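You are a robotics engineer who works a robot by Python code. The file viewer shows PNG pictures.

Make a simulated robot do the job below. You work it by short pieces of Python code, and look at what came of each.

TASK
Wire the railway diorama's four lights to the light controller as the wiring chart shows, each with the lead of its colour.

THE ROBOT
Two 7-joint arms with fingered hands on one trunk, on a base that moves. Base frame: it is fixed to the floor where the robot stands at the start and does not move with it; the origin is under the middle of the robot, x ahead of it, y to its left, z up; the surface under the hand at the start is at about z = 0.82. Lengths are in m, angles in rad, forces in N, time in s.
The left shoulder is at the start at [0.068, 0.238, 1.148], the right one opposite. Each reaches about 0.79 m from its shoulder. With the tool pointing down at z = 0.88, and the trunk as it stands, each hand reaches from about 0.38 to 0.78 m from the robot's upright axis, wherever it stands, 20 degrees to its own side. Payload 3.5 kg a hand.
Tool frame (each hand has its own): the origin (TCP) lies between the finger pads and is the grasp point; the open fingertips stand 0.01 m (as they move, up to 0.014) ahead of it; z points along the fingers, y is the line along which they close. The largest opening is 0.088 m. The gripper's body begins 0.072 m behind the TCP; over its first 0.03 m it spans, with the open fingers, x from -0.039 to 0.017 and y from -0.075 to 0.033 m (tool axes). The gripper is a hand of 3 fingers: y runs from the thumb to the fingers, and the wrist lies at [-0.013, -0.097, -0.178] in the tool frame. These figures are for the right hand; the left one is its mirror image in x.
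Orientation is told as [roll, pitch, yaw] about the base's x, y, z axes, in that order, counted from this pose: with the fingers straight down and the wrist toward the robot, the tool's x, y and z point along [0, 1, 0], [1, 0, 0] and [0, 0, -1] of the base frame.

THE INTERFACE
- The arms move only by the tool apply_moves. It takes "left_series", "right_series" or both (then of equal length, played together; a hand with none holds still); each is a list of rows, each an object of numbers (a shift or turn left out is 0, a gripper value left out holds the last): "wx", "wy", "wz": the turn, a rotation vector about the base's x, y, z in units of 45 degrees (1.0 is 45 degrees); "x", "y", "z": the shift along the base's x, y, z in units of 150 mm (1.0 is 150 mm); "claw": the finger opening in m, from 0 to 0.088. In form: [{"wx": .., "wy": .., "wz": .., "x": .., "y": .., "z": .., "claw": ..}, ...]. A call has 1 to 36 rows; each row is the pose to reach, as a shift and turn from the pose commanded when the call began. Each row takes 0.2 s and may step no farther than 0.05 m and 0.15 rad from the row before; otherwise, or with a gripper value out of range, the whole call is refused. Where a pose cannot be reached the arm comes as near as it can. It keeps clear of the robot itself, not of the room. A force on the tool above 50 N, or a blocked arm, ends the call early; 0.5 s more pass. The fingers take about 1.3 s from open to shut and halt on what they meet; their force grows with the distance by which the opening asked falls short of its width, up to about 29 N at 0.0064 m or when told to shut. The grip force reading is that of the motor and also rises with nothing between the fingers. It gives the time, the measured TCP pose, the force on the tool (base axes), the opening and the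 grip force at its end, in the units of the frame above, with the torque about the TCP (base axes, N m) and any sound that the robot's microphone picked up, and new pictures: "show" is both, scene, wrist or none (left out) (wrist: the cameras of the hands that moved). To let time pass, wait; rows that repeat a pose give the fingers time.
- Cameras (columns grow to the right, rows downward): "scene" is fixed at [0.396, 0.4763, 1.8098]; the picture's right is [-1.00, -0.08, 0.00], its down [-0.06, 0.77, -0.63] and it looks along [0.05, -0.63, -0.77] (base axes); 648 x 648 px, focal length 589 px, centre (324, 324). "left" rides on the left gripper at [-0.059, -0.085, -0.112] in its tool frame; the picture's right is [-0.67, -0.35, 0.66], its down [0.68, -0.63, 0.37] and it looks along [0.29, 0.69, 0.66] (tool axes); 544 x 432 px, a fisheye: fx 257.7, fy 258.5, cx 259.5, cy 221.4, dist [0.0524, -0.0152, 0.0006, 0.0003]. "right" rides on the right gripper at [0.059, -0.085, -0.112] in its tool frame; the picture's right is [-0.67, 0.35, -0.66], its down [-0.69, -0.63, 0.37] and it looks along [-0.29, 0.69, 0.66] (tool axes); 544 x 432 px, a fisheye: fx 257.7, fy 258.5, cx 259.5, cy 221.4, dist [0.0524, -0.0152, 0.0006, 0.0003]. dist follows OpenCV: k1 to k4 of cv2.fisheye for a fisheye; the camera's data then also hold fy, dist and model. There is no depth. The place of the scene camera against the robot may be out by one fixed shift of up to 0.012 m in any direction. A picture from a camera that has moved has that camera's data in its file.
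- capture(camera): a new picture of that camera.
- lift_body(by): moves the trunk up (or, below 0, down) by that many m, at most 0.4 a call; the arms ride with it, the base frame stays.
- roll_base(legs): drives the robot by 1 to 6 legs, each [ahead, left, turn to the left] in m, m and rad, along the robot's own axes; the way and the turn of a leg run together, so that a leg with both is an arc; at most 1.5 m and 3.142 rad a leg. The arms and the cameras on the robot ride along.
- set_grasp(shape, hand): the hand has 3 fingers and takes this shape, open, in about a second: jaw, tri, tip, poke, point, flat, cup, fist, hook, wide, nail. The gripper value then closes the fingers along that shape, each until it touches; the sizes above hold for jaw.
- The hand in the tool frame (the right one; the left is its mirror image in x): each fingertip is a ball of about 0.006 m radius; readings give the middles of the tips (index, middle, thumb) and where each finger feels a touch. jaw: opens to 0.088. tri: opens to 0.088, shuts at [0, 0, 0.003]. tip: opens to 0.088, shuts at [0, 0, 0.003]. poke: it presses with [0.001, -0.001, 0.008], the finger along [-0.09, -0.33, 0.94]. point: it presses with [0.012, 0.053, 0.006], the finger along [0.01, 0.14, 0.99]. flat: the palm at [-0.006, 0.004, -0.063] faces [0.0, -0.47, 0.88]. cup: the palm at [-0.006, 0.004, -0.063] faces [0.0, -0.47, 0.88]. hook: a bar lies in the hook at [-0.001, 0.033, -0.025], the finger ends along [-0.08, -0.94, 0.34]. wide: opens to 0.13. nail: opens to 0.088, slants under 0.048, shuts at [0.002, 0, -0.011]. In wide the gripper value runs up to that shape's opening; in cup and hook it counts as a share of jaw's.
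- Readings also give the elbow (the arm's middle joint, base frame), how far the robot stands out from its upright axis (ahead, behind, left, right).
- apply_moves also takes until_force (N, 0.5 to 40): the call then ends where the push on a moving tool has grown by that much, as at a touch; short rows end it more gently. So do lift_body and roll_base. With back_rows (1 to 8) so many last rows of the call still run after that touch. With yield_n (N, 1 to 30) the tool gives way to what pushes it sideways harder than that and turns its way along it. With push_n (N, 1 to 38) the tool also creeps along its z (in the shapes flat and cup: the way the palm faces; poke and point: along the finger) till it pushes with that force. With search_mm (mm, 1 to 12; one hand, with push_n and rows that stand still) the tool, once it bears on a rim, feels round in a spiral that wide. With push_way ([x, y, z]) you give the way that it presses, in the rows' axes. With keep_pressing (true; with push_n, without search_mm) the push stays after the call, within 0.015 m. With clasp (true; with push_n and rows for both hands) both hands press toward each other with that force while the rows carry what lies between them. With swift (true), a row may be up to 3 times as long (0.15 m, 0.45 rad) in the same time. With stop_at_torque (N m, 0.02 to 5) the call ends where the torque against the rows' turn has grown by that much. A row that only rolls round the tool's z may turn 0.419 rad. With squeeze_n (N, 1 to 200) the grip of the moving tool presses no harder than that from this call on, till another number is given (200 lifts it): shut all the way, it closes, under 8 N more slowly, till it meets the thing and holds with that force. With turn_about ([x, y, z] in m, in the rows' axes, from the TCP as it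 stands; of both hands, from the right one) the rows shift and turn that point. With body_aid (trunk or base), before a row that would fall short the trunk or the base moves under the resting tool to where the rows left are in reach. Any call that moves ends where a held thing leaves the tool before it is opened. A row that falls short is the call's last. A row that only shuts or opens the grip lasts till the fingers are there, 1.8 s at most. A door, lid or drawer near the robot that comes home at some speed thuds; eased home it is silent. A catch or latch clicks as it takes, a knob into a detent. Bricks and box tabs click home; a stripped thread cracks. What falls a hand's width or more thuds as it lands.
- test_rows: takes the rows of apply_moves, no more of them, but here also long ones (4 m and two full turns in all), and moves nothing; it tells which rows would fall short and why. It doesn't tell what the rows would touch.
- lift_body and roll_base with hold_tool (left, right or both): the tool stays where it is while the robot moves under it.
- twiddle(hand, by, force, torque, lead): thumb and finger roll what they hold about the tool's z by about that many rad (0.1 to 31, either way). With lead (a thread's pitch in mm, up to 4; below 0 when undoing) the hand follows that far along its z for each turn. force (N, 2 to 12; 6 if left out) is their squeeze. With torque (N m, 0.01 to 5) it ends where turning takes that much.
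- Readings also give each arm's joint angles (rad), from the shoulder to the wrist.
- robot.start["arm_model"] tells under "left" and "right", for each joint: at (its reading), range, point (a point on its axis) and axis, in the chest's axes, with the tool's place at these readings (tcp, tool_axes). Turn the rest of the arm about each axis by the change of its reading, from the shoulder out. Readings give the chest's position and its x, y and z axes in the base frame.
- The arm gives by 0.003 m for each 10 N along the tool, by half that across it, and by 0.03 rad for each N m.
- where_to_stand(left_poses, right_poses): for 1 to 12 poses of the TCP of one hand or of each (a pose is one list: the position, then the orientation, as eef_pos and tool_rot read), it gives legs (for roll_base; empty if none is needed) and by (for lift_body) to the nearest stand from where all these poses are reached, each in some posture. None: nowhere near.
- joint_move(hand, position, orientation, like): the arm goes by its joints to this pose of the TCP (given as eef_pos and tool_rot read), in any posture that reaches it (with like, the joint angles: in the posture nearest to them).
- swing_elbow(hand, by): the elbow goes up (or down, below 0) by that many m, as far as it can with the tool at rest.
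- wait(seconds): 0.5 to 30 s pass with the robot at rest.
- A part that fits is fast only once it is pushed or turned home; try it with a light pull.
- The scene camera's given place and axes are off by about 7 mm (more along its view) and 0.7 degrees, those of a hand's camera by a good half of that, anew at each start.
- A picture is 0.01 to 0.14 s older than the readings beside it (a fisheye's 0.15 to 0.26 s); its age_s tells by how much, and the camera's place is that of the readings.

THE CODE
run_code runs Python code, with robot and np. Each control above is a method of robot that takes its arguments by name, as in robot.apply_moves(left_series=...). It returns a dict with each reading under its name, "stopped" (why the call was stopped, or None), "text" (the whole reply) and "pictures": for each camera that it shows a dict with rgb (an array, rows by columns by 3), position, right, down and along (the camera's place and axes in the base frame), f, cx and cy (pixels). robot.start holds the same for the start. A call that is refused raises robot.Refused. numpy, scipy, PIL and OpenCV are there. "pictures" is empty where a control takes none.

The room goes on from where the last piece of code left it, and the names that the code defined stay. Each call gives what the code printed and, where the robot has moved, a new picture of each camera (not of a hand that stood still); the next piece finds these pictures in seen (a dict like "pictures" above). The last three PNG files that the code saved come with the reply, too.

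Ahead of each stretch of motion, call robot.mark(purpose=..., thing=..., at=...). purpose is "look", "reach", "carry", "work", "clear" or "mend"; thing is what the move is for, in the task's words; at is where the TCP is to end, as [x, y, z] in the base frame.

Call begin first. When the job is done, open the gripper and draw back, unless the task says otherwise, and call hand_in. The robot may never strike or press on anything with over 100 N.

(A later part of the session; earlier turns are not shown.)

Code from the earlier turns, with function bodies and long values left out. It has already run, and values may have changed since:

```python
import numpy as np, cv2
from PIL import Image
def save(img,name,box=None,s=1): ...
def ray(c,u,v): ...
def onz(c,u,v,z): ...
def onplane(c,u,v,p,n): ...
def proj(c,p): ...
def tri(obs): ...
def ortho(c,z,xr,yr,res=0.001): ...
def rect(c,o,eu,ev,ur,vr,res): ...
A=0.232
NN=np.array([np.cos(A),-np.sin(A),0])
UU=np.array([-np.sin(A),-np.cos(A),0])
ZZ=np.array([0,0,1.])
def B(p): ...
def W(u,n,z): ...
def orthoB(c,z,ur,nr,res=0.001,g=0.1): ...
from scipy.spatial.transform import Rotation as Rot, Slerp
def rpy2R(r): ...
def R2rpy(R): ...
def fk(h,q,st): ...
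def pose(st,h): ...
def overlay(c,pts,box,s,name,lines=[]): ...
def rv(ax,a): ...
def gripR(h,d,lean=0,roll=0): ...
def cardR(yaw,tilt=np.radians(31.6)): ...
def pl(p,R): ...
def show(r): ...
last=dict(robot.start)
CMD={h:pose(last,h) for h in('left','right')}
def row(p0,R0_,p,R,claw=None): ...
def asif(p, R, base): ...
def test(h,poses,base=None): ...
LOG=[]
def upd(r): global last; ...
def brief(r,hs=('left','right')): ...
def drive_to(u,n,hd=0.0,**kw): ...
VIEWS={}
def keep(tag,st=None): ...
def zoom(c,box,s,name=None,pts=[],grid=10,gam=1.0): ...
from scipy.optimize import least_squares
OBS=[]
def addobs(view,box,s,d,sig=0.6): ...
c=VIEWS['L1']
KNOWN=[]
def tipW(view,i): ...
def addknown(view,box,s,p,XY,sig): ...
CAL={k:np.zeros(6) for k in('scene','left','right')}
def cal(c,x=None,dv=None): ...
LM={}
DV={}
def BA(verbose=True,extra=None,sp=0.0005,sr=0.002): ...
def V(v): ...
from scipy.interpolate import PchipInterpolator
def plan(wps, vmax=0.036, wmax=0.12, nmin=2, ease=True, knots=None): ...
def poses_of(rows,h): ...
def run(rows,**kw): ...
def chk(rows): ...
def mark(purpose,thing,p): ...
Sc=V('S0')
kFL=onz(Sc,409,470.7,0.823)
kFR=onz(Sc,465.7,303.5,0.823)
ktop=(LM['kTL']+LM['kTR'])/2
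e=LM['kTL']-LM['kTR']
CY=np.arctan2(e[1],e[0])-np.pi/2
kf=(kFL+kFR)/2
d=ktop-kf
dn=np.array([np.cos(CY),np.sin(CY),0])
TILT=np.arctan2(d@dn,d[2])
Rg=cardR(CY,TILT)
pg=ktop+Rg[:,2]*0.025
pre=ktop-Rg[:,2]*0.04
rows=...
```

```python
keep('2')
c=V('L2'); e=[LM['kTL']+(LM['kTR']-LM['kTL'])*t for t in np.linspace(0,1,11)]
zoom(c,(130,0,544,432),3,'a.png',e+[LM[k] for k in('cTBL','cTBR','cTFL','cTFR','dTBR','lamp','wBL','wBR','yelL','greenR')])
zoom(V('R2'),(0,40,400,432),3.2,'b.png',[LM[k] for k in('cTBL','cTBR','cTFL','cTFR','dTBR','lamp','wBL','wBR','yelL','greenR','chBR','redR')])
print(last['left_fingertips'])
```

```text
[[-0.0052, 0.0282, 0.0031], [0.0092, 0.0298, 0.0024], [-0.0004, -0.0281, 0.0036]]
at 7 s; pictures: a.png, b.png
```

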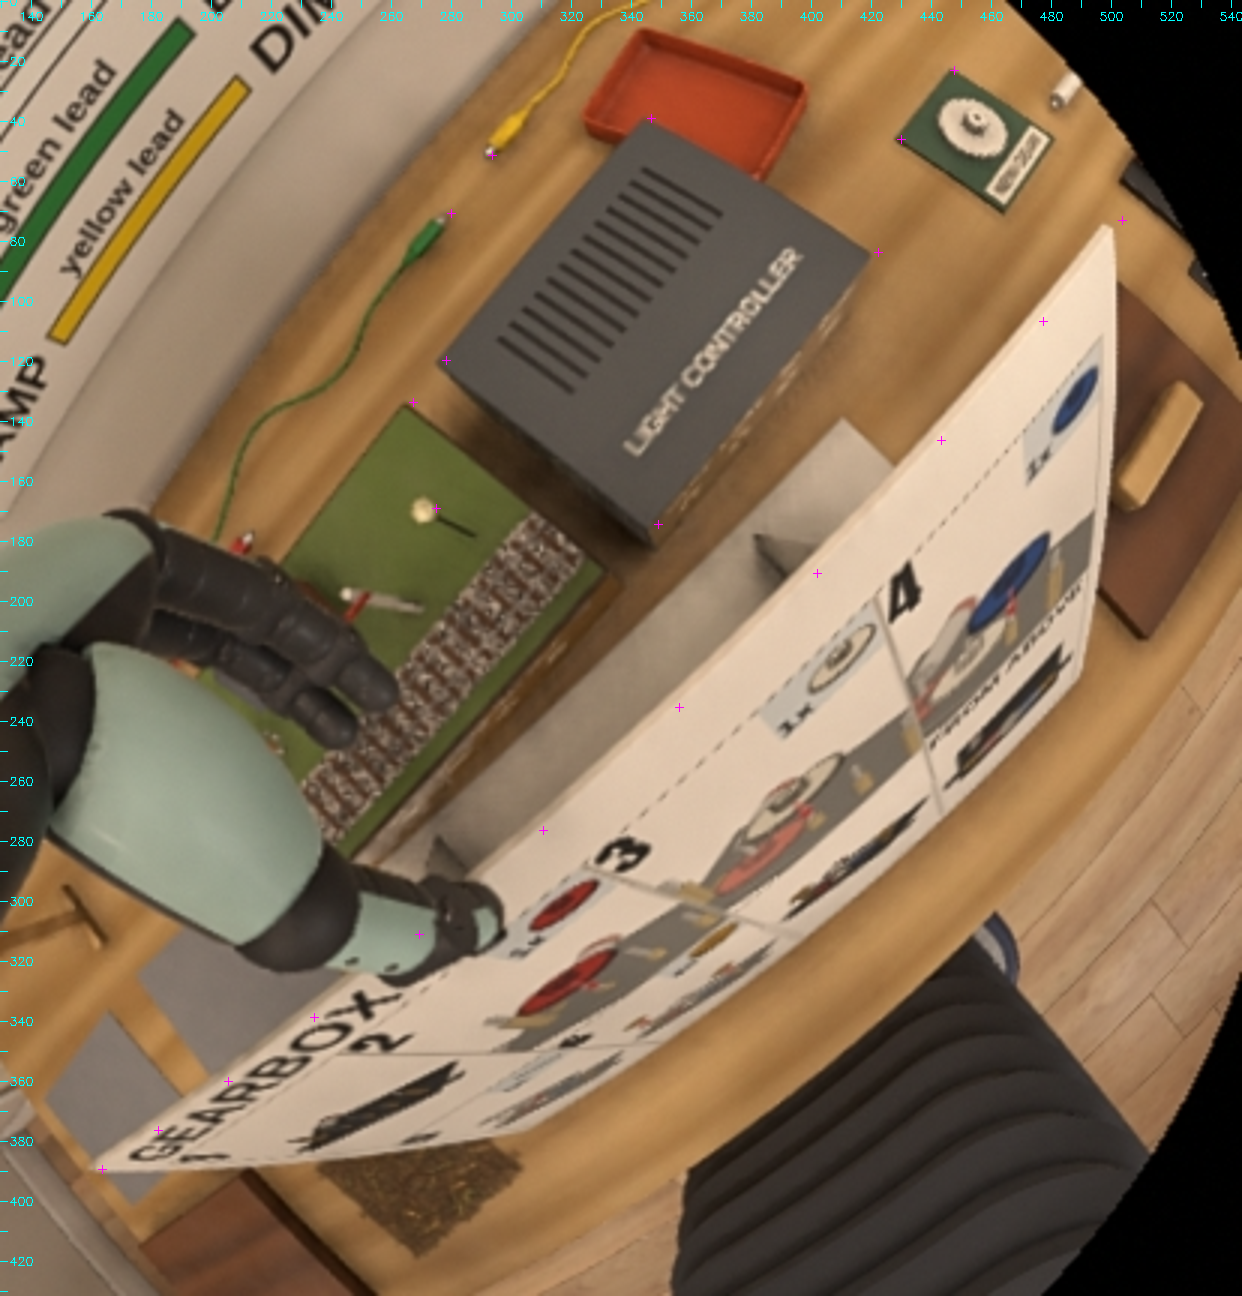

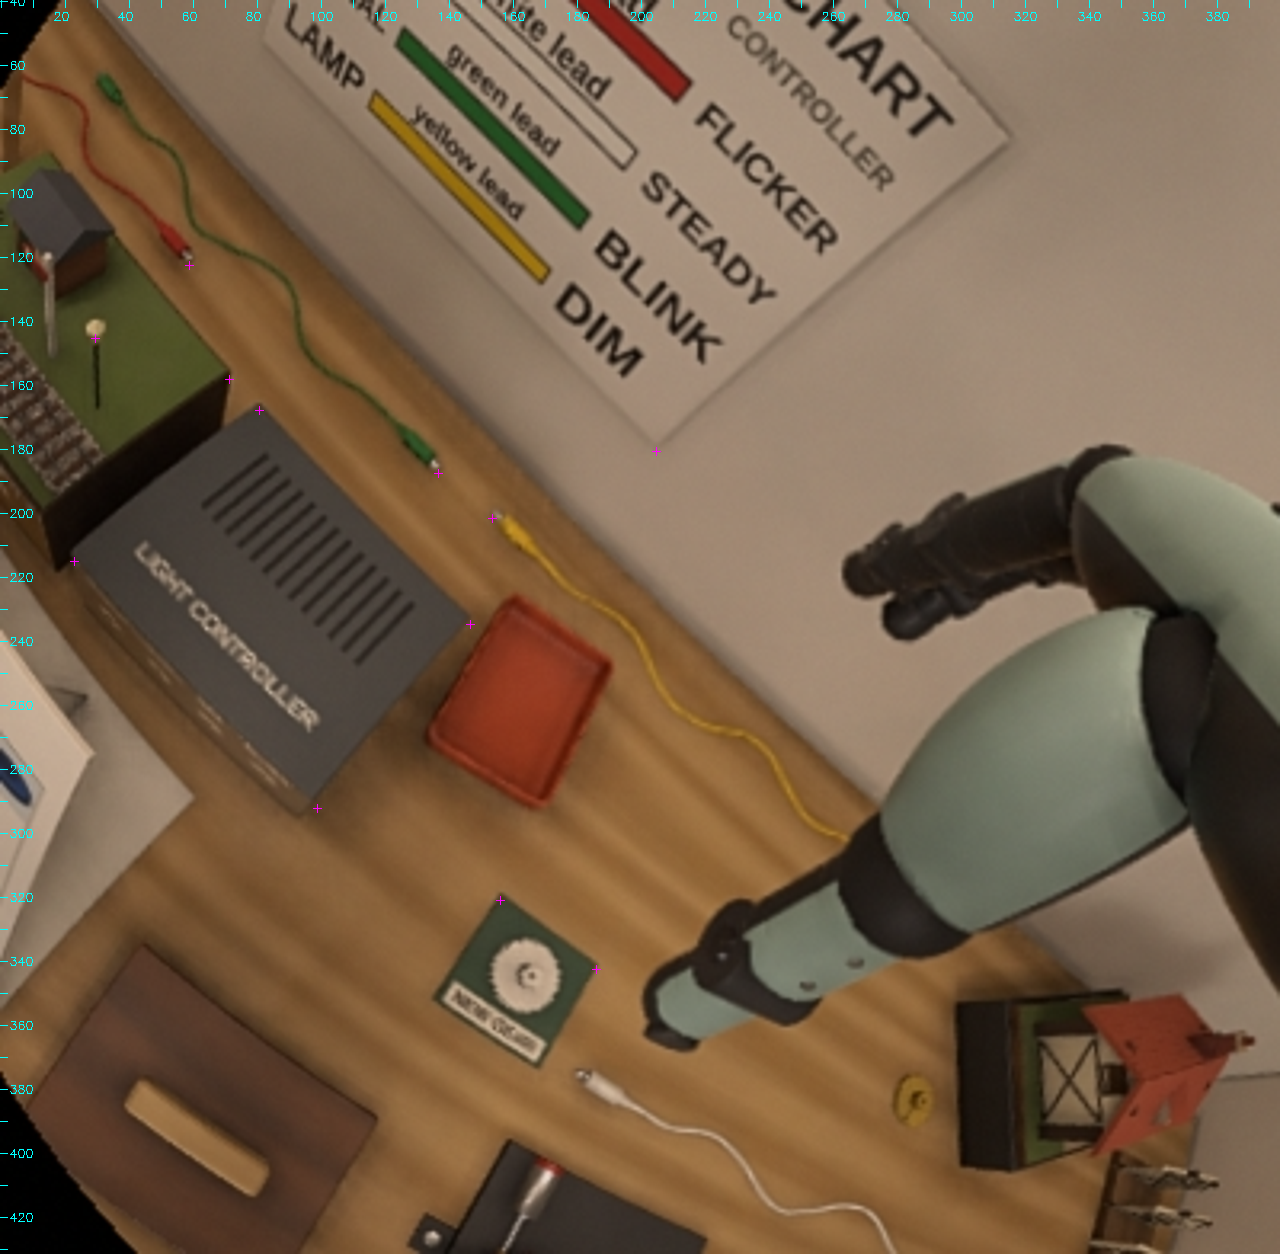

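```python
addobs('L2',(130,0),3,dict(cTBL=(437,364),cTBR=(646,119),cTFR=(871,253),cTFL=(651,528),dTBR=(405,404),lamp=(423,510),sig=(348,595),wBL=(895,140),wBR=(952,68),wFR=(1054,137),wFL=(1004,212),yelL=(487,156),greenR=(446,215),kTR=(1109,226),kTL=(91,1168),kBR=(843,419),whL=(1055,106),redR=(250,534),brBR=(246,1172),m2BR=(111,1012),m2BL=(46,1098),m1BL=(139,977)))
addobs('R2',(0,40),3.2,dict(cTBL=(259,403),cTBR=(470,622),cTFR=(313,805),cTFL=(72,553),dTBR=(231,372),lamp=(95,328),sig=(48,259),wBL=(500,894),wBR=(597,964),wFR=(539,1068),wFL=(433,998),yelL=(494,513),greenR=(438,468),kTR=(95,753),kBR=(194,797),whL=(575,1073),redR=(192,259),chBR=(654,446)))
BA()
for n,p in LM.items(): print(n,B(p))
print(DV)
```

```text
cost 56.087272268870606 360
{'scene': array([ 0.0064,  0.012 ,  0.0162,  0.0016, -0.0125,  0.0133]), 'left': array([ 0.0017,  0.0014, -0.0031, -0.0035, -0.0003,  0.0044]), 'right': array([ 0.0007, -0.0061, -0.0011,  0.0017, -0.0007,  0.0015])}
res ('R1', 'kTR') [-0.4956 -1.3656]
res ('R1', 'chBL') [0.1404 1.5348]
res ('R0', 'yelL') [-0.3343 -1.6927]
known R1 [0.9034 1.9384]
known R1 [ 0.2871 -0.1386]
known L1 [-0.2813  1.4682]
known L1 [-0.9767 -0.4843]
known S0 [0.3341 0.9025]
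known S0 [-0.4703  0.8002]
known S0 [-0.2988 -0.0547]
known S1 [ 0.557  -0.0573]
known S1 [0.5036 0.4455]
brBR [-0.2887 -0.0923  0.8352]
cTBL [0.2287 0.1424 0.9007]
cTBR [0.408  0.1451 0.8947]
cTFL [0.2303 0.0054 0.8982]
cTFR [0.409  0.0064 0.8961]
chBL [-0.0025  0.3023  0.9443]
chBR [0.4155 0.3024 0.945 ]
dBFL [-0.0142  0.0047  0.8257]
dTBL [-0.0152  0.1407  0.9014]
dTBR [0.2015 0.1429 0.899 ]
dTFL [-0.0142  0.0057  0.9029]
fire [0.0137 0.0776 0.9058]
greenL [-0.1472  0.2542  0.8309]
greenR [0.3164 0.2454 0.8311]
kBL [-0.0632  0.0039  0.8264]
kTL [-0.0652 -0.0361  1.0864]
kTR [ 0.353  -0.0663  1.0858]
lamp [0.1732 0.066  0.9709]
m1BL [-0.25    0.0764  0.8247]
m1BR [-0.0925  0.0664  0.8251]
m1FL [-0.2586 -0.0511  0.8246]
m1FR [-0.1011 -0.0609  0.8282]
m2BL [-0.4646  0.069   0.8214]
m2BR [-0.3034  0.0762  0.8243]
m2FR [-0.2969 -0.0524  0.8234]
rackL [-0.256   0.1421  0.9518]
rackR [-0.0854  0.1417  0.9531]
redL [-0.3908  0.2108  0.8287]
redR [0.0732 0.2126 0.8303]
sig [0.1297 0.0639 0.9835]
wBL [0.5326 0.0501 0.8228]
wBR [0.6115 0.0503 0.8246]
yelL [0.3671 0.2527 0.8291]
kBR [ 0.3544 -0.0261  0.8238]
wFL [ 0.533  -0.0279  0.8239]
wFR [ 0.6132 -0.0272  0.8228]
whL [ 0.6339 -0.0178  0.8276]
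{'L0': array([-0.0003, -0.0004, -0.    , -0.0012,  0.0006, -0.0005]), 'L1': array([ 0.0013,  0.0014,  0.0001,  0.0014, -0.0013,  0.0004]), 'R0': array([ 0.0002,  0.0001,  0.0002,  0.0026, -0.001 , -0.001 ]), 'R1': array([ 0.0006,  0.0008, -0.0001, -0.0005,  0.    ,  0.0002]), 'L2': array([-0.0015, -0.0009, -0.0002,  0.0001,  0.0006, -0.0002]), 'R2': array([-0.0005, -0.0001, -0.0002, -0.0007,  0.0017,  0.0011])}
at 7 s; pictures: none, as the robot has not moved
```

```python
ktop=(LM['kTL']+LM['kTR'])/2
pg=ktop+Rg[:,2]*0.025+Rg[:,1]*0.0015
rows=plan({'left':[(pg,Rg,0.035)]},vmax=0.02)
rows['left_series']+= [dict(rows['left_series'][-1],claw=0.0)]
mark('reach','gearbox card that blocks the sockets',pg)
r=run(rows); print(r['left_fingertips'])
PG0=CMD['left']
```

```text
t 11.1 stopped: None | base [ 0.0426 -0.4714] 0.002 chest [-0.0378, -0.0326, 1.3306]
  left B [ 0.145  -0.0653  1.0638] rot [0.004, 0.523, -0.303] F [0.0, 0.5, -1.4] T [0.0, -0.06, 0.02] w 0.0 g 28.9 elb [-0.1427 -0.154   1.2772] q [1.375, 0.15, -1.223, 1.272, 1.791, -1.859, 1.869]
  >> left joints allow a turn about the tool's z of: [1.745, -0.873]
[[-0.0054, 0.0018, 0.0044], [0.0101, 0.0032, 0.0029], [-0.0001, -0.0069, 0.0019]]
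at 11 s; pictures: scene, left
```

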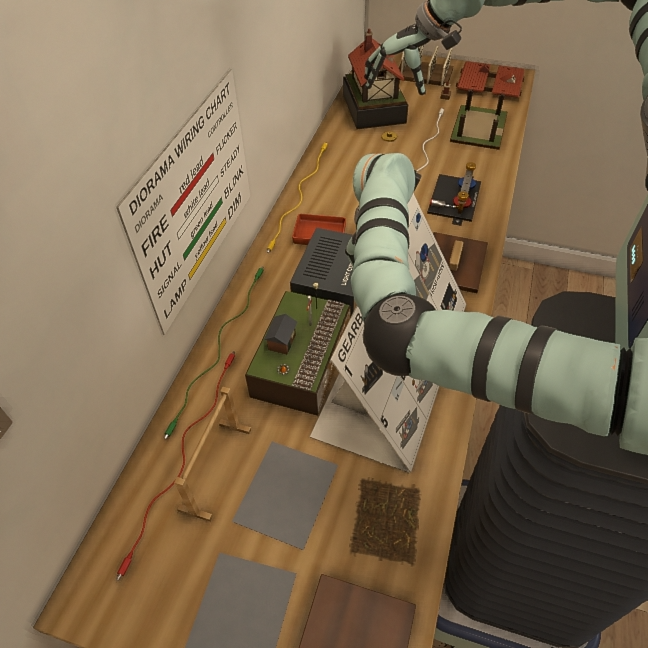

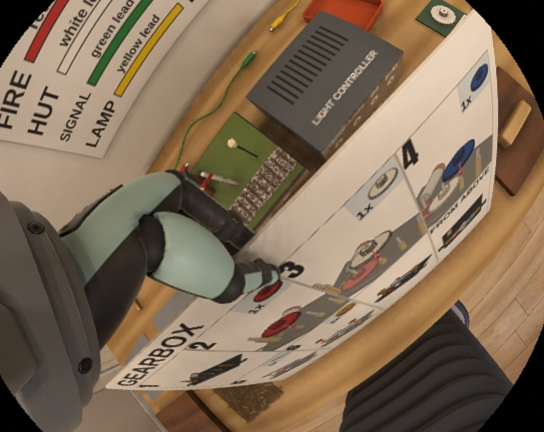

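```python
print(r['text']); keep('3')
zoom(V('L3'),(170,170,350,330),6,'a.png',gam=0.7)
zoom(V('L3'),(280,30,430,180),7,'b.png',gam=0.7)
```

```text
clock: 11.1
left_eef_pos: [0.3595, -0.2308, 1.0638]
left_tool_rot: [0.004, 0.523, -0.303]
left_ft_force: [0.0, 0.5, -1.4]
left_torque: [0.0, -0.06, 0.02]
left_width: 0.0
left_finger_force: 28.9
left_shape: jaw
left_fingertips: [[-0.0054, 0.0018, 0.0044], [0.0101, 0.0032, 0.0029], [-0.0001, -0.0069, 0.0019]]
left_touch: [[-0.005, 0.0002, 0.0045], [0.0104, 0.0003, 0.0034], [0.0005, -0.0029, 0.0016]]
left_joint angles: [1.375, 0.15, -1.223, 1.272, 1.791, -1.859, 1.869]
left_elbow: [0.3393, 0.0696, 1.2772]
right_eef_pos: [0.3501, -0.5609, 1.2246]
right_tool_rot: [0.004, 0.0, -0.225]
right_ft_force: [-0.4, -0.1, 0.4]
right_torque: [-0.01, -0.03, 0.02]
right_width: 0.0879
right_finger_force: 0.0
right_shape: jaw
right_fingertips: [[0.0048, 0.049, 0.0019], [-0.0088, 0.0505, 0.0033], [-0.0002, -0.0508, 0.0008]]
right_joint angles: [1.131, 1.733, -1.08, 1.831, -1.916, 1.086, -2.95]
right_elbow: [-0.0376, -0.5651, 1.4124]
left joints allow a turn about the tool's z of: [1.745, -0.873]
trunk travel left (down, up): [-0.406, 0.049]
robot x, y, heading: [-0.0122, -0.0378, -0.23]
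stands out: [0.537, 0.255, 0.303, 0.595]
chest position: [-0.0378, -0.0326, 1.3306]
chest axes: [[0.9742, -0.2255, -0.0102], [0.2255, 0.9742, 0.0021], [0.0095, -0.0044, 0.9999]]
at 11 s; pictures: a.png, b.png
```

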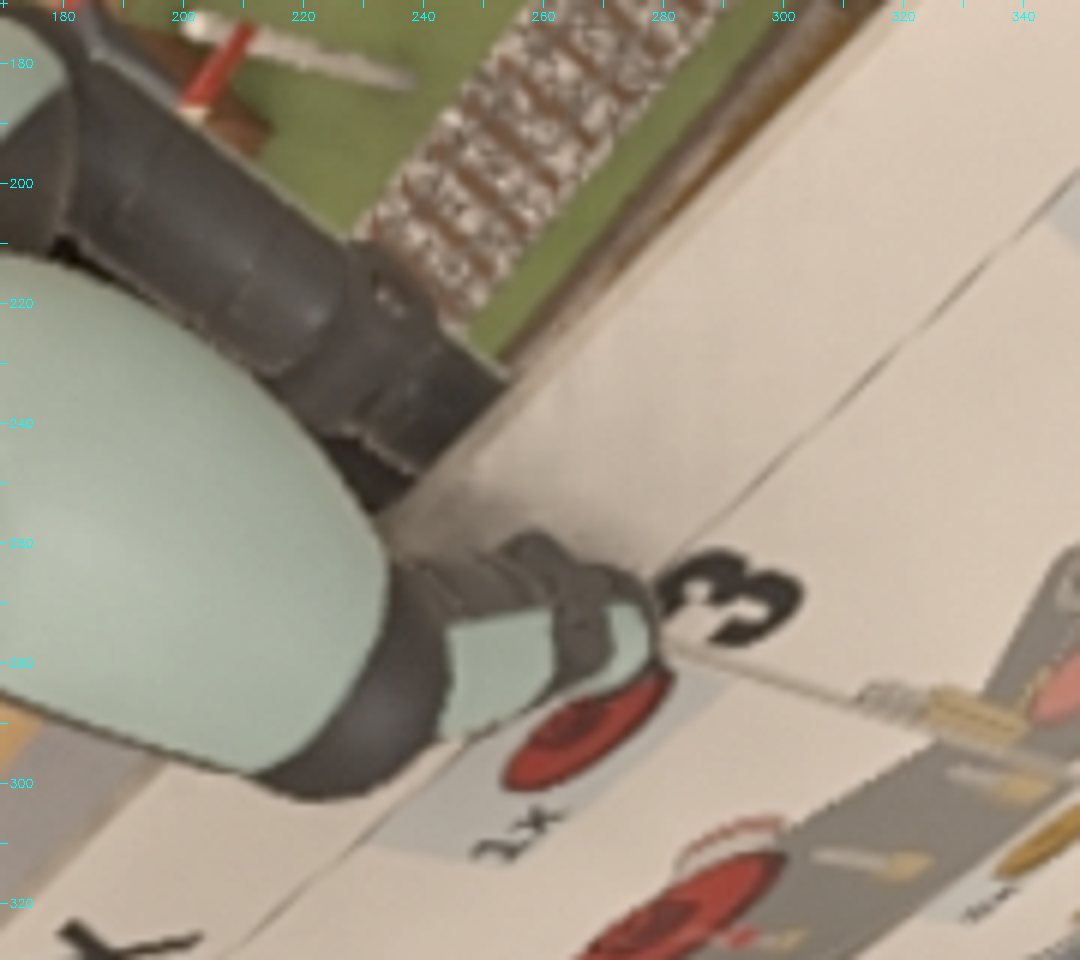

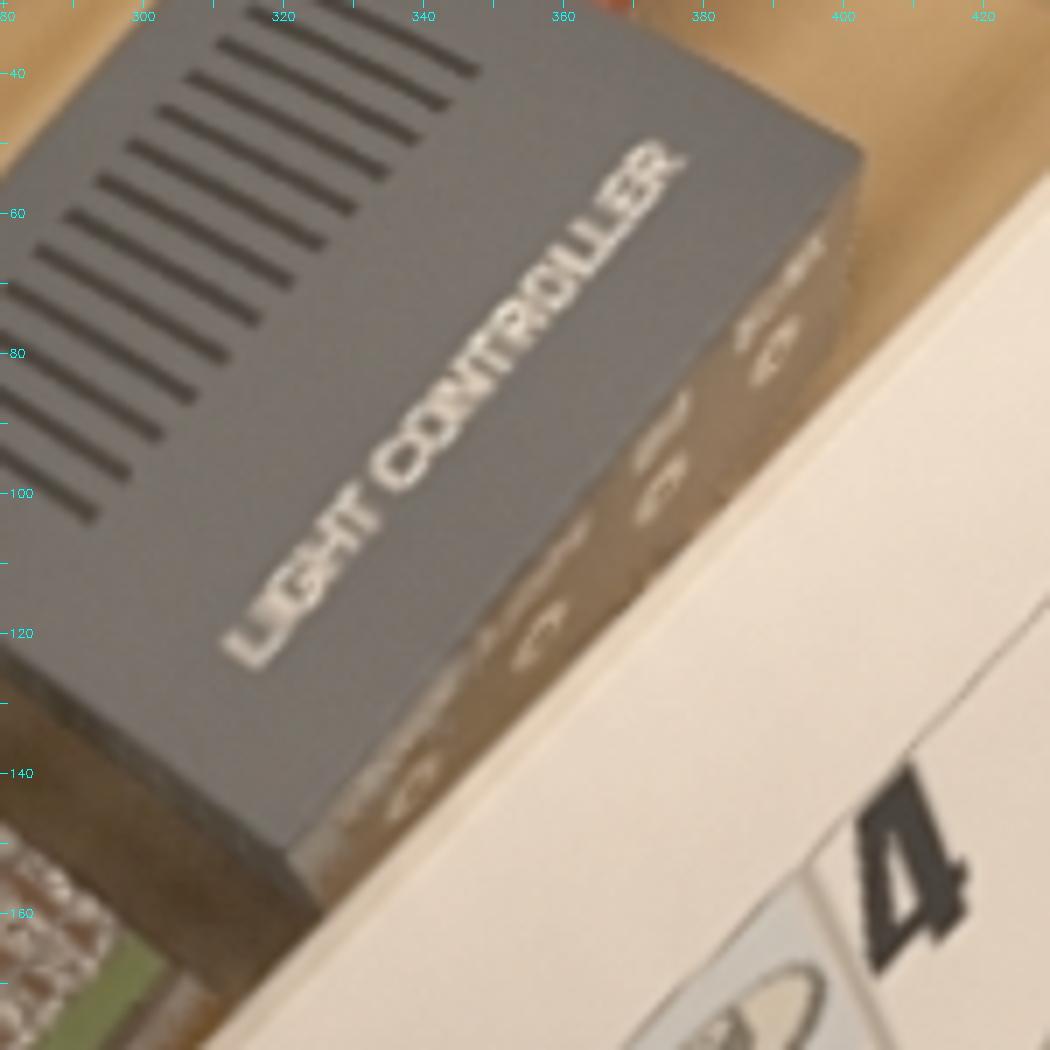

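```python
p,R=CMD['left']
rows=plan({'left':[(p+0.012*ZZ-0.006*NN,R,None)]},vmax=0.003,ease=False)
rows['left_series']+=[rows['left_series'][-1]]*3
mark('carry','gearbox card, out of the way',W(-0.468,-0.16,1.075))
r=run(rows,until_force=8); print(r['left_fingertips'],r.get('left_touch'))
```

```text
t 13.0 stopped: None | base [ 0.0426 -0.4714] 0.002 chest [-0.0377, -0.0325, 1.3307]
  left B [ 0.1454 -0.0719  1.0777] rot [0.002, 0.521, -0.302] F [-0.4, -0.4, -2.6] T [-0.02, -0.06, 0.02] w 0.0 g 29.1 elb [-0.1453 -0.1517  1.2861] q [1.4, 0.164, -1.222, 1.312, 1.827, -1.881, 1.911]
  >> left joints allow a turn about the tool's z of: [1.92, -0.873]
[[-0.0054, 0.0018, 0.0044], [0.0082, 0.0029, 0.0023], [-0.0001, -0.0069, 0.0019]] [[-0.0058, -0.0004, 0.0037], [0.0079, -0.0011, 0.0024], [0.0005, -0.0038, 0.002]]
at 13 s; pictures: scene, left
```

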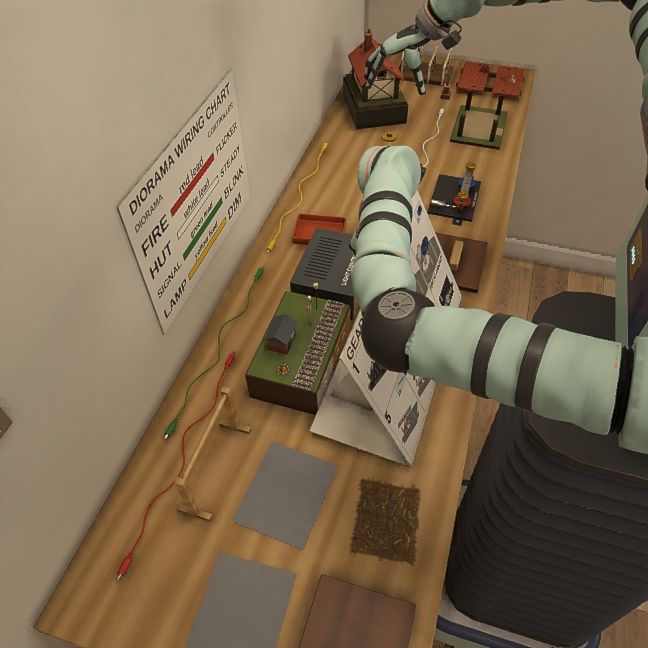

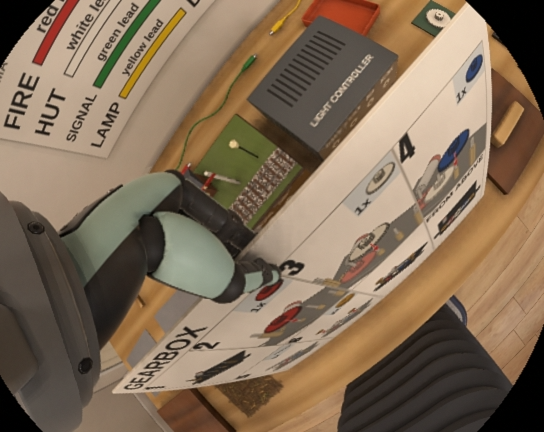

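```python
keep('4')
zoom(V('S4'),(290,270,490,490),5.5,'a.png')
zoom(V('L4'),(90,0,544,432),2.8,'b.png')
zoom(V('L3'),(90,0,544,432),2.8,'c.png')
```

```text
at 13 s; pictures: a.png, b.png, c.png
```

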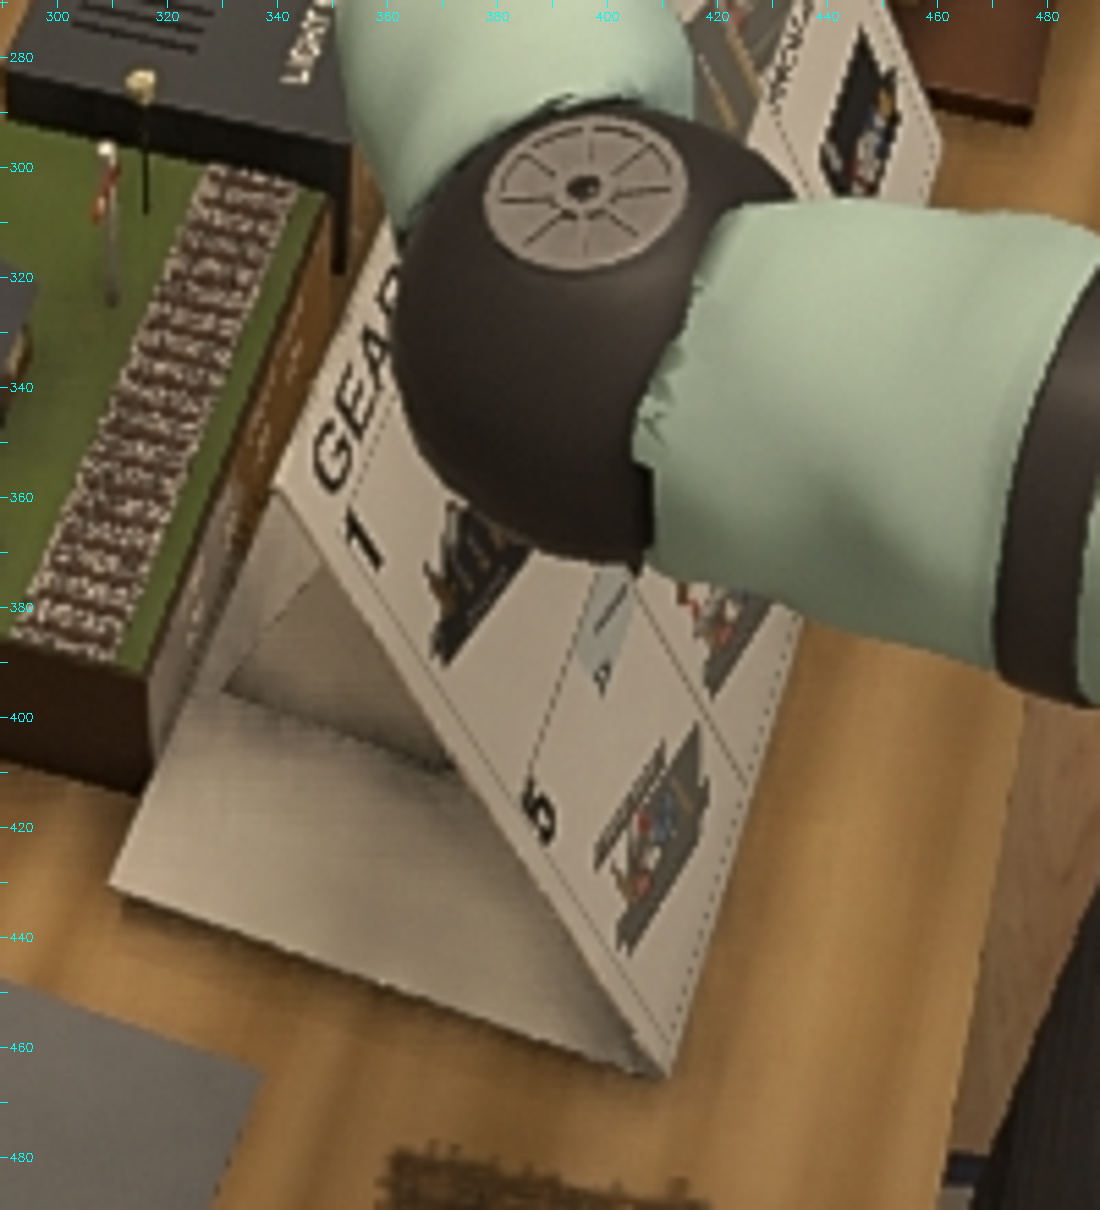

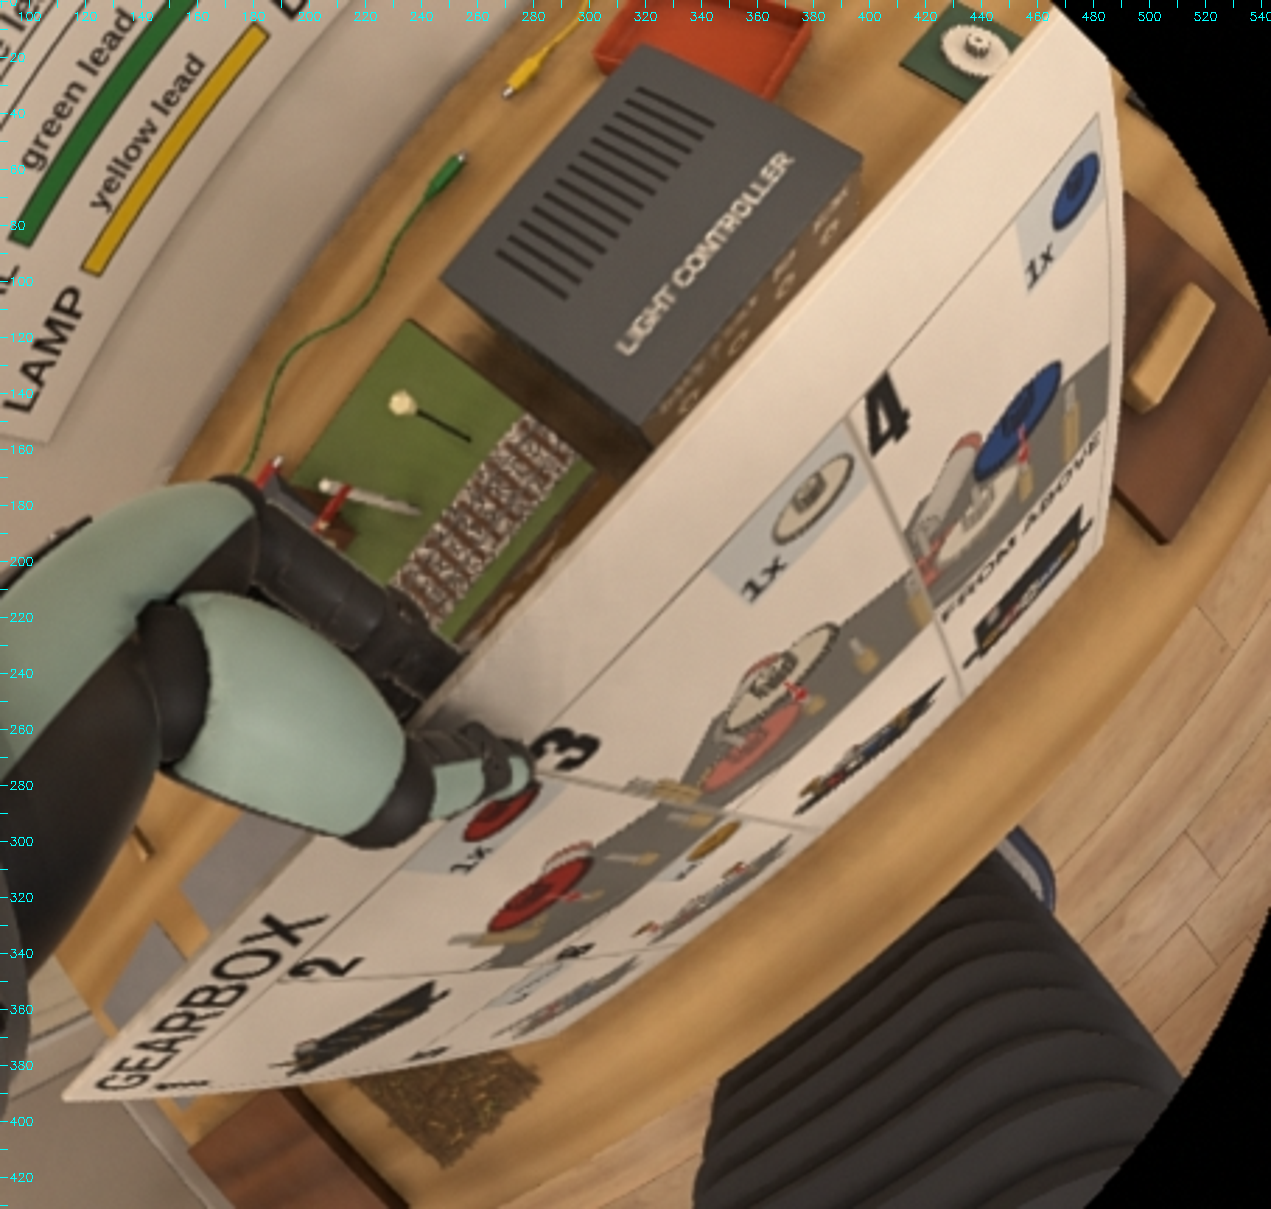

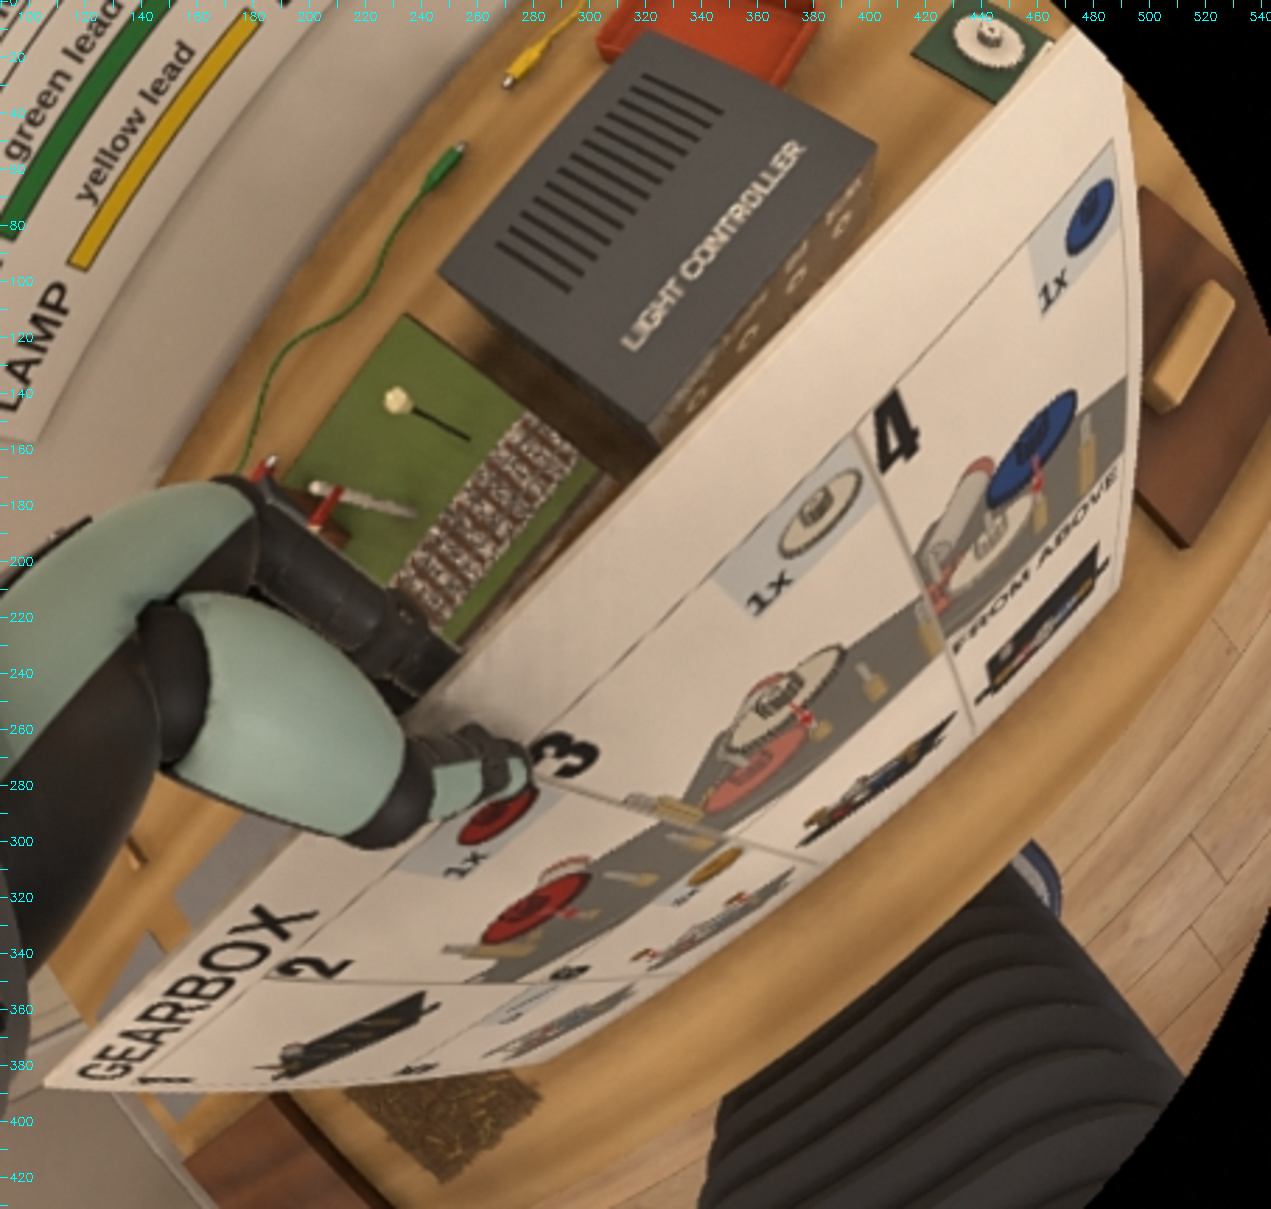

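```python
ZT=0.8225
# card model: origin front-edge middle on the table, x depth, y left, z up
KM=dict(FL=[0,0.21,0.002],FR=[0,-0.21,0.002],BL=[0.19,0.21,0.003],BR=[0.19,-0.21,0.003],TL=[0.150,0.21,0.263],TR=[0.150,-0.21,0.263])
def fitcard(obs,x0,grip=None):
    def f(x):
        R=Rot.from_rotvec(x[3:]).as_matrix(); res=[]
        for v,k,u,w in obs: res+=list(proj(V(v),x[:3]+R@np.array(KM[k]))-[u,w])
        if grip is not None: res+=list((x[:3]+R@grip[0]-grip[1])/0.002)
        return np.array(res)
    s=least_squares(f,x0); R=Rot.from_rotvec(s.x[3:]).as_matrix()
    print('res',np.round(s.fun,1),'rpy',Rot.from_matrix(R).as_euler('xyz')+[0,0,A])
    for k in KM: print(k,B(s.x[:3]+R@np.array(KM[k])))
    return s.x,R
def zp(box,s,X,Y): return (X/s+box[0]-0.5,Y/s+box[1]-0.5)
x0=np.r_[kf,0,0,CY]
K0,KR0=fitcard([('S0','FL',409,470.7),('S0','FR',465.7,303.5),('S0','BL',*zp((200,180),4,440,1026)),('S0','TL',*zp((200,180),4,514,718)),('S1','TR',*zp((240,80),4.5,768,501)),('L1','TL',*zp((260,20),3.5,835,693)),('L1','BL',*zp((260,20),3.5,711,846)),('L2','TR',*zp((130,0),3,1109,226)),('L2','TL',*zp((130,0),3,91,1168)),('L2','BR',*zp((130,0),3,843,419)),('R2','BR',*zp((0,40),3.2,194,797)),('L3','FR',*zp((90,0),2.8,1119,588))],x0)
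GK=KR0.T@(PG0[0]-K0[:3]); print('grip in card',GK)
b=(290,270)
K4,KR4=fitcard([('S4','FL',*zp(b,5.5,668,1077)),('S4','BL',*zp(b,5.5,109,884)),('S4','TL',*zp(b,5.5,275,486)),('S4','FR',*zp(b,5.5,943,150)),('L4','TL',*zp((90,0),2.8,62,1099)),('L4','FR',*zp((90,0),2.8,1103,549))],K0,(GK,CMD['left'][0]))
```

```text
res [ 0.3  1.1 -0.5  0.4 -0.2  0.2 -0.1 -0.3 -0.1  0.3 -0.3 -0.1 -0.3  0.5  0.4 -0.7  0.3  0.3  0.8 -0.6  0.3  0.6 -0.5  0.1] rpy [ 0.0032  0.0003 -0.0726]
FL [-0.077  -0.1857  0.8256]
FR [ 0.3419 -0.2161  0.8242]
BL [-0.0632  0.0038  0.8265]
BR [ 0.3557 -0.0266  0.8251]
TL [-0.0653 -0.036   1.0865]
TR [ 0.3536 -0.0665  1.0852]
grip in card [ 0.1361 -0.0019  0.241 ]
res [-0.3  1.   0.6  0.2 -0.7 -0.3  0.2 -0.7 -0.2 -0.  -0.4 -0.5 -1.4 -0.  -0.2] rpy [-0.0177 -0.0648 -0.0425]
FL [-0.0665 -0.1857  0.8264]
FR [ 0.3531 -0.204   0.8338]
BL [-0.0584  0.0037  0.8397]
BR [ 0.3611 -0.0146  0.8471]
TL [-0.0654 -0.0528  1.0965]
TR [ 0.3541 -0.0711  1.1039]
at 13 s; pictures: none, as the robot has not moved
```

```python
R=CMD['left'][1]
rows=plan({'left':[(W(0.14,-0.105,1.103),R,None),(W(0.04,-0.115,1.118),rv(ZZ,0.04)@R,None)]},vmax=0.016)
if chk(rows): r=run(rows); print(r['left_fingertips'],r.get('left_touch'))
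keep('5')
zoom(V('S5'),(270,200,520,560),3.5,'a.png')
zoom(V('L5'),(90,0,544,432),2.8,'b.png')
```

```text
11 rows: ['every row is in reach']
t 15.5 stopped: None | base [ 0.0426 -0.4714] 0.002 chest [-0.0382, -0.0306, 1.3324]
  left B [ 0.0405 -0.113   1.1184] rot [-0.006, 0.517, -0.268] F [-0.9, -0.6, -3.2] T [0.0, -0.09, 0.02] w 0.0 g 29.0 elb [-0.2616 -0.1501  1.318 ] q [1.384, 0.565, -1.229, 1.857, 1.972, -1.93, 2.131]
  >> left joints allow a turn about the tool's z of: [2.269, -1.222]
[[-0.0056, 0.0021, 0.0036], [0.0082, 0.0029, 0.0023], [-0.0001, -0.0069, 0.0019]] [[-0.0047, -0.0006, 0.0038], [0.0085, -0.001, 0.0036], [-0.0002, -0.0043, 0.0018]]
at 15 s; pictures: scene, left, a.png, b.png
```

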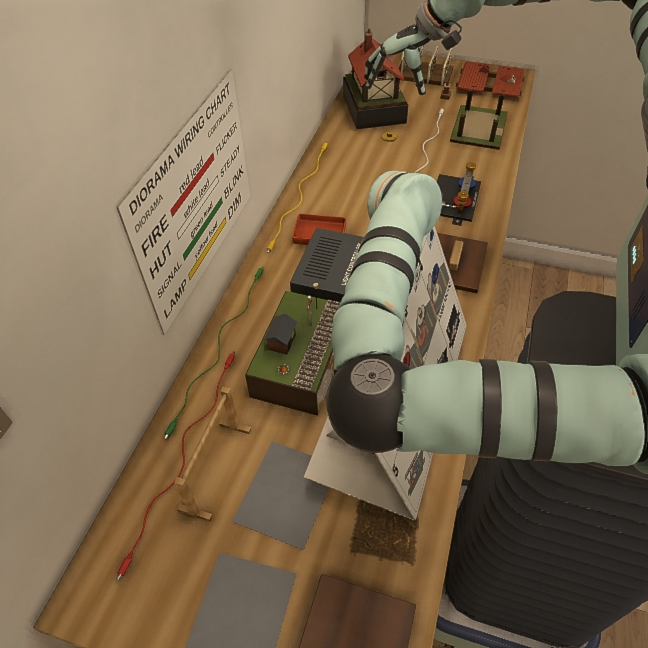

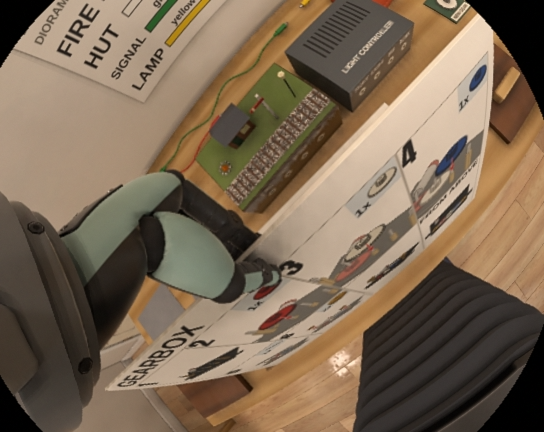

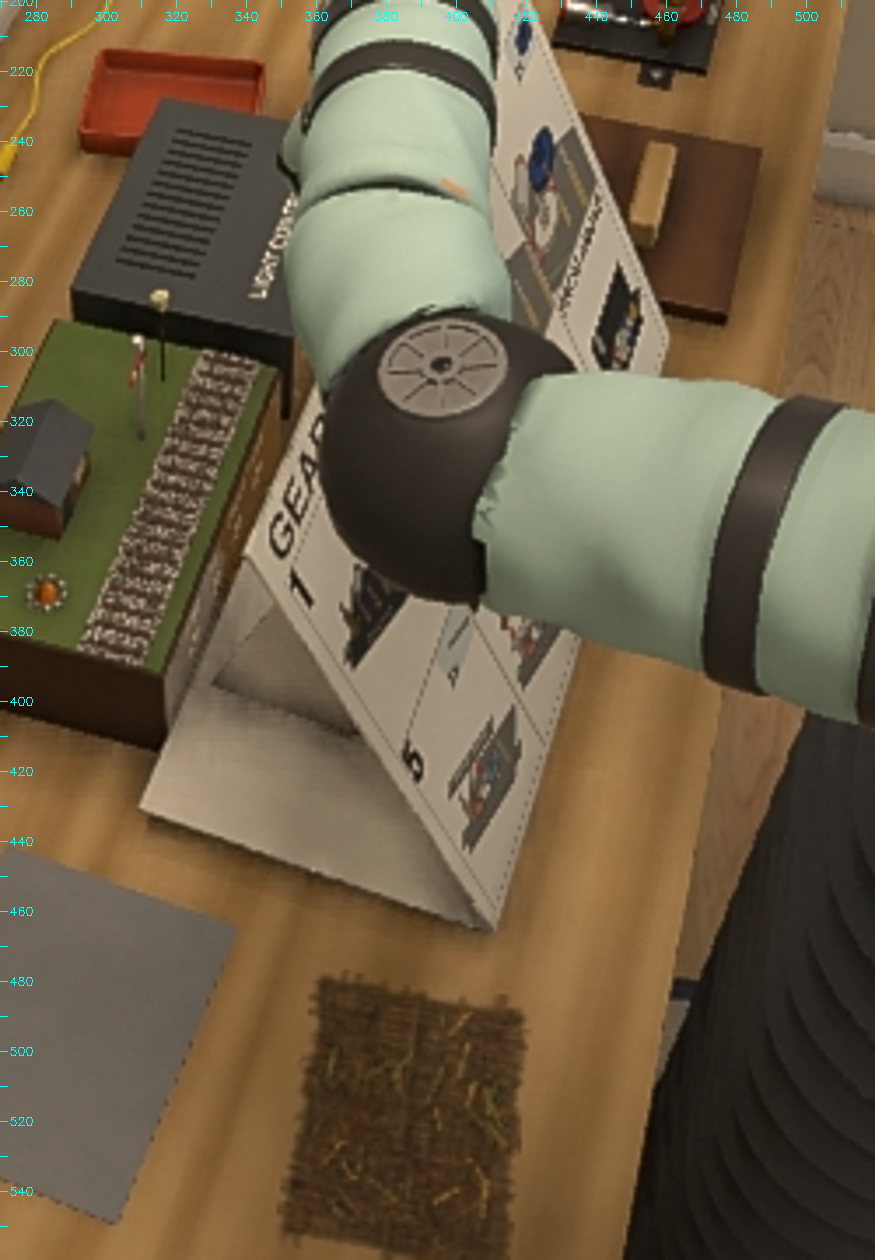

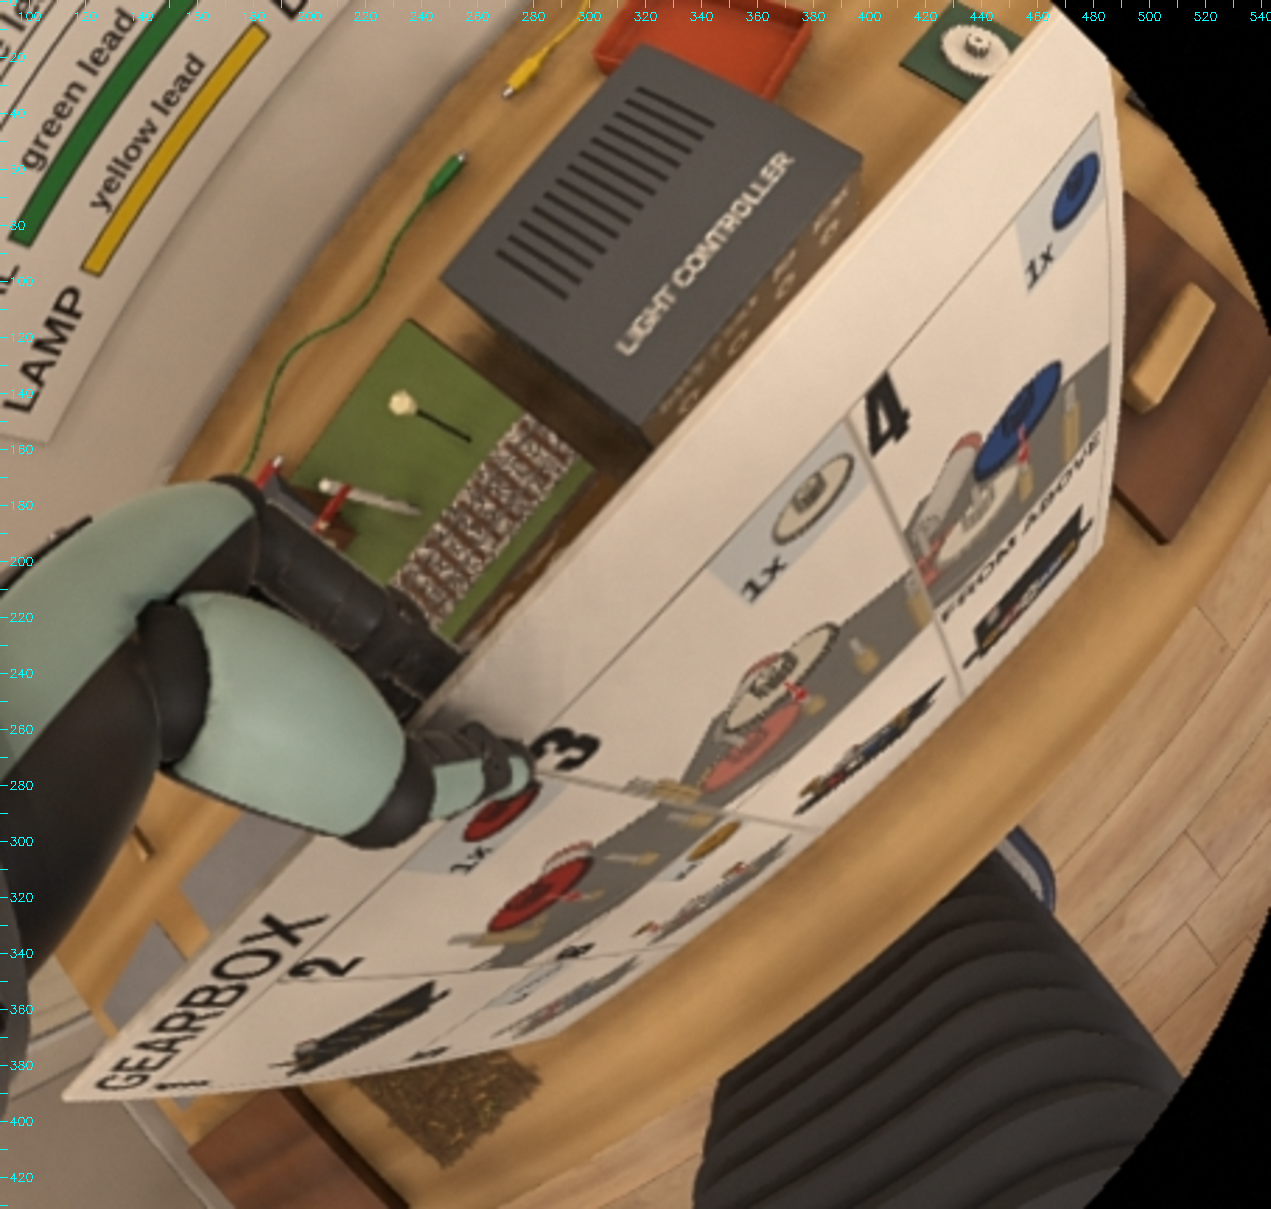

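```python
keep('5')
zoom(V('S5'),(290,300,490,540),4.5,'a.png')
zoom(V('L5'),(90,0,544,432),2.8,'b.png')
im=rect(V('L5'),W(0,0.005,0.82),UU,ZZ,(-0.03,0.43),(-0.01,0.1),0.0003); Image.fromarray((255*(im/255.)**0.7).astype(np.uint8)).save('c.png')
```

```text
at 15 s; pictures: a.png, b.png, c.png
```

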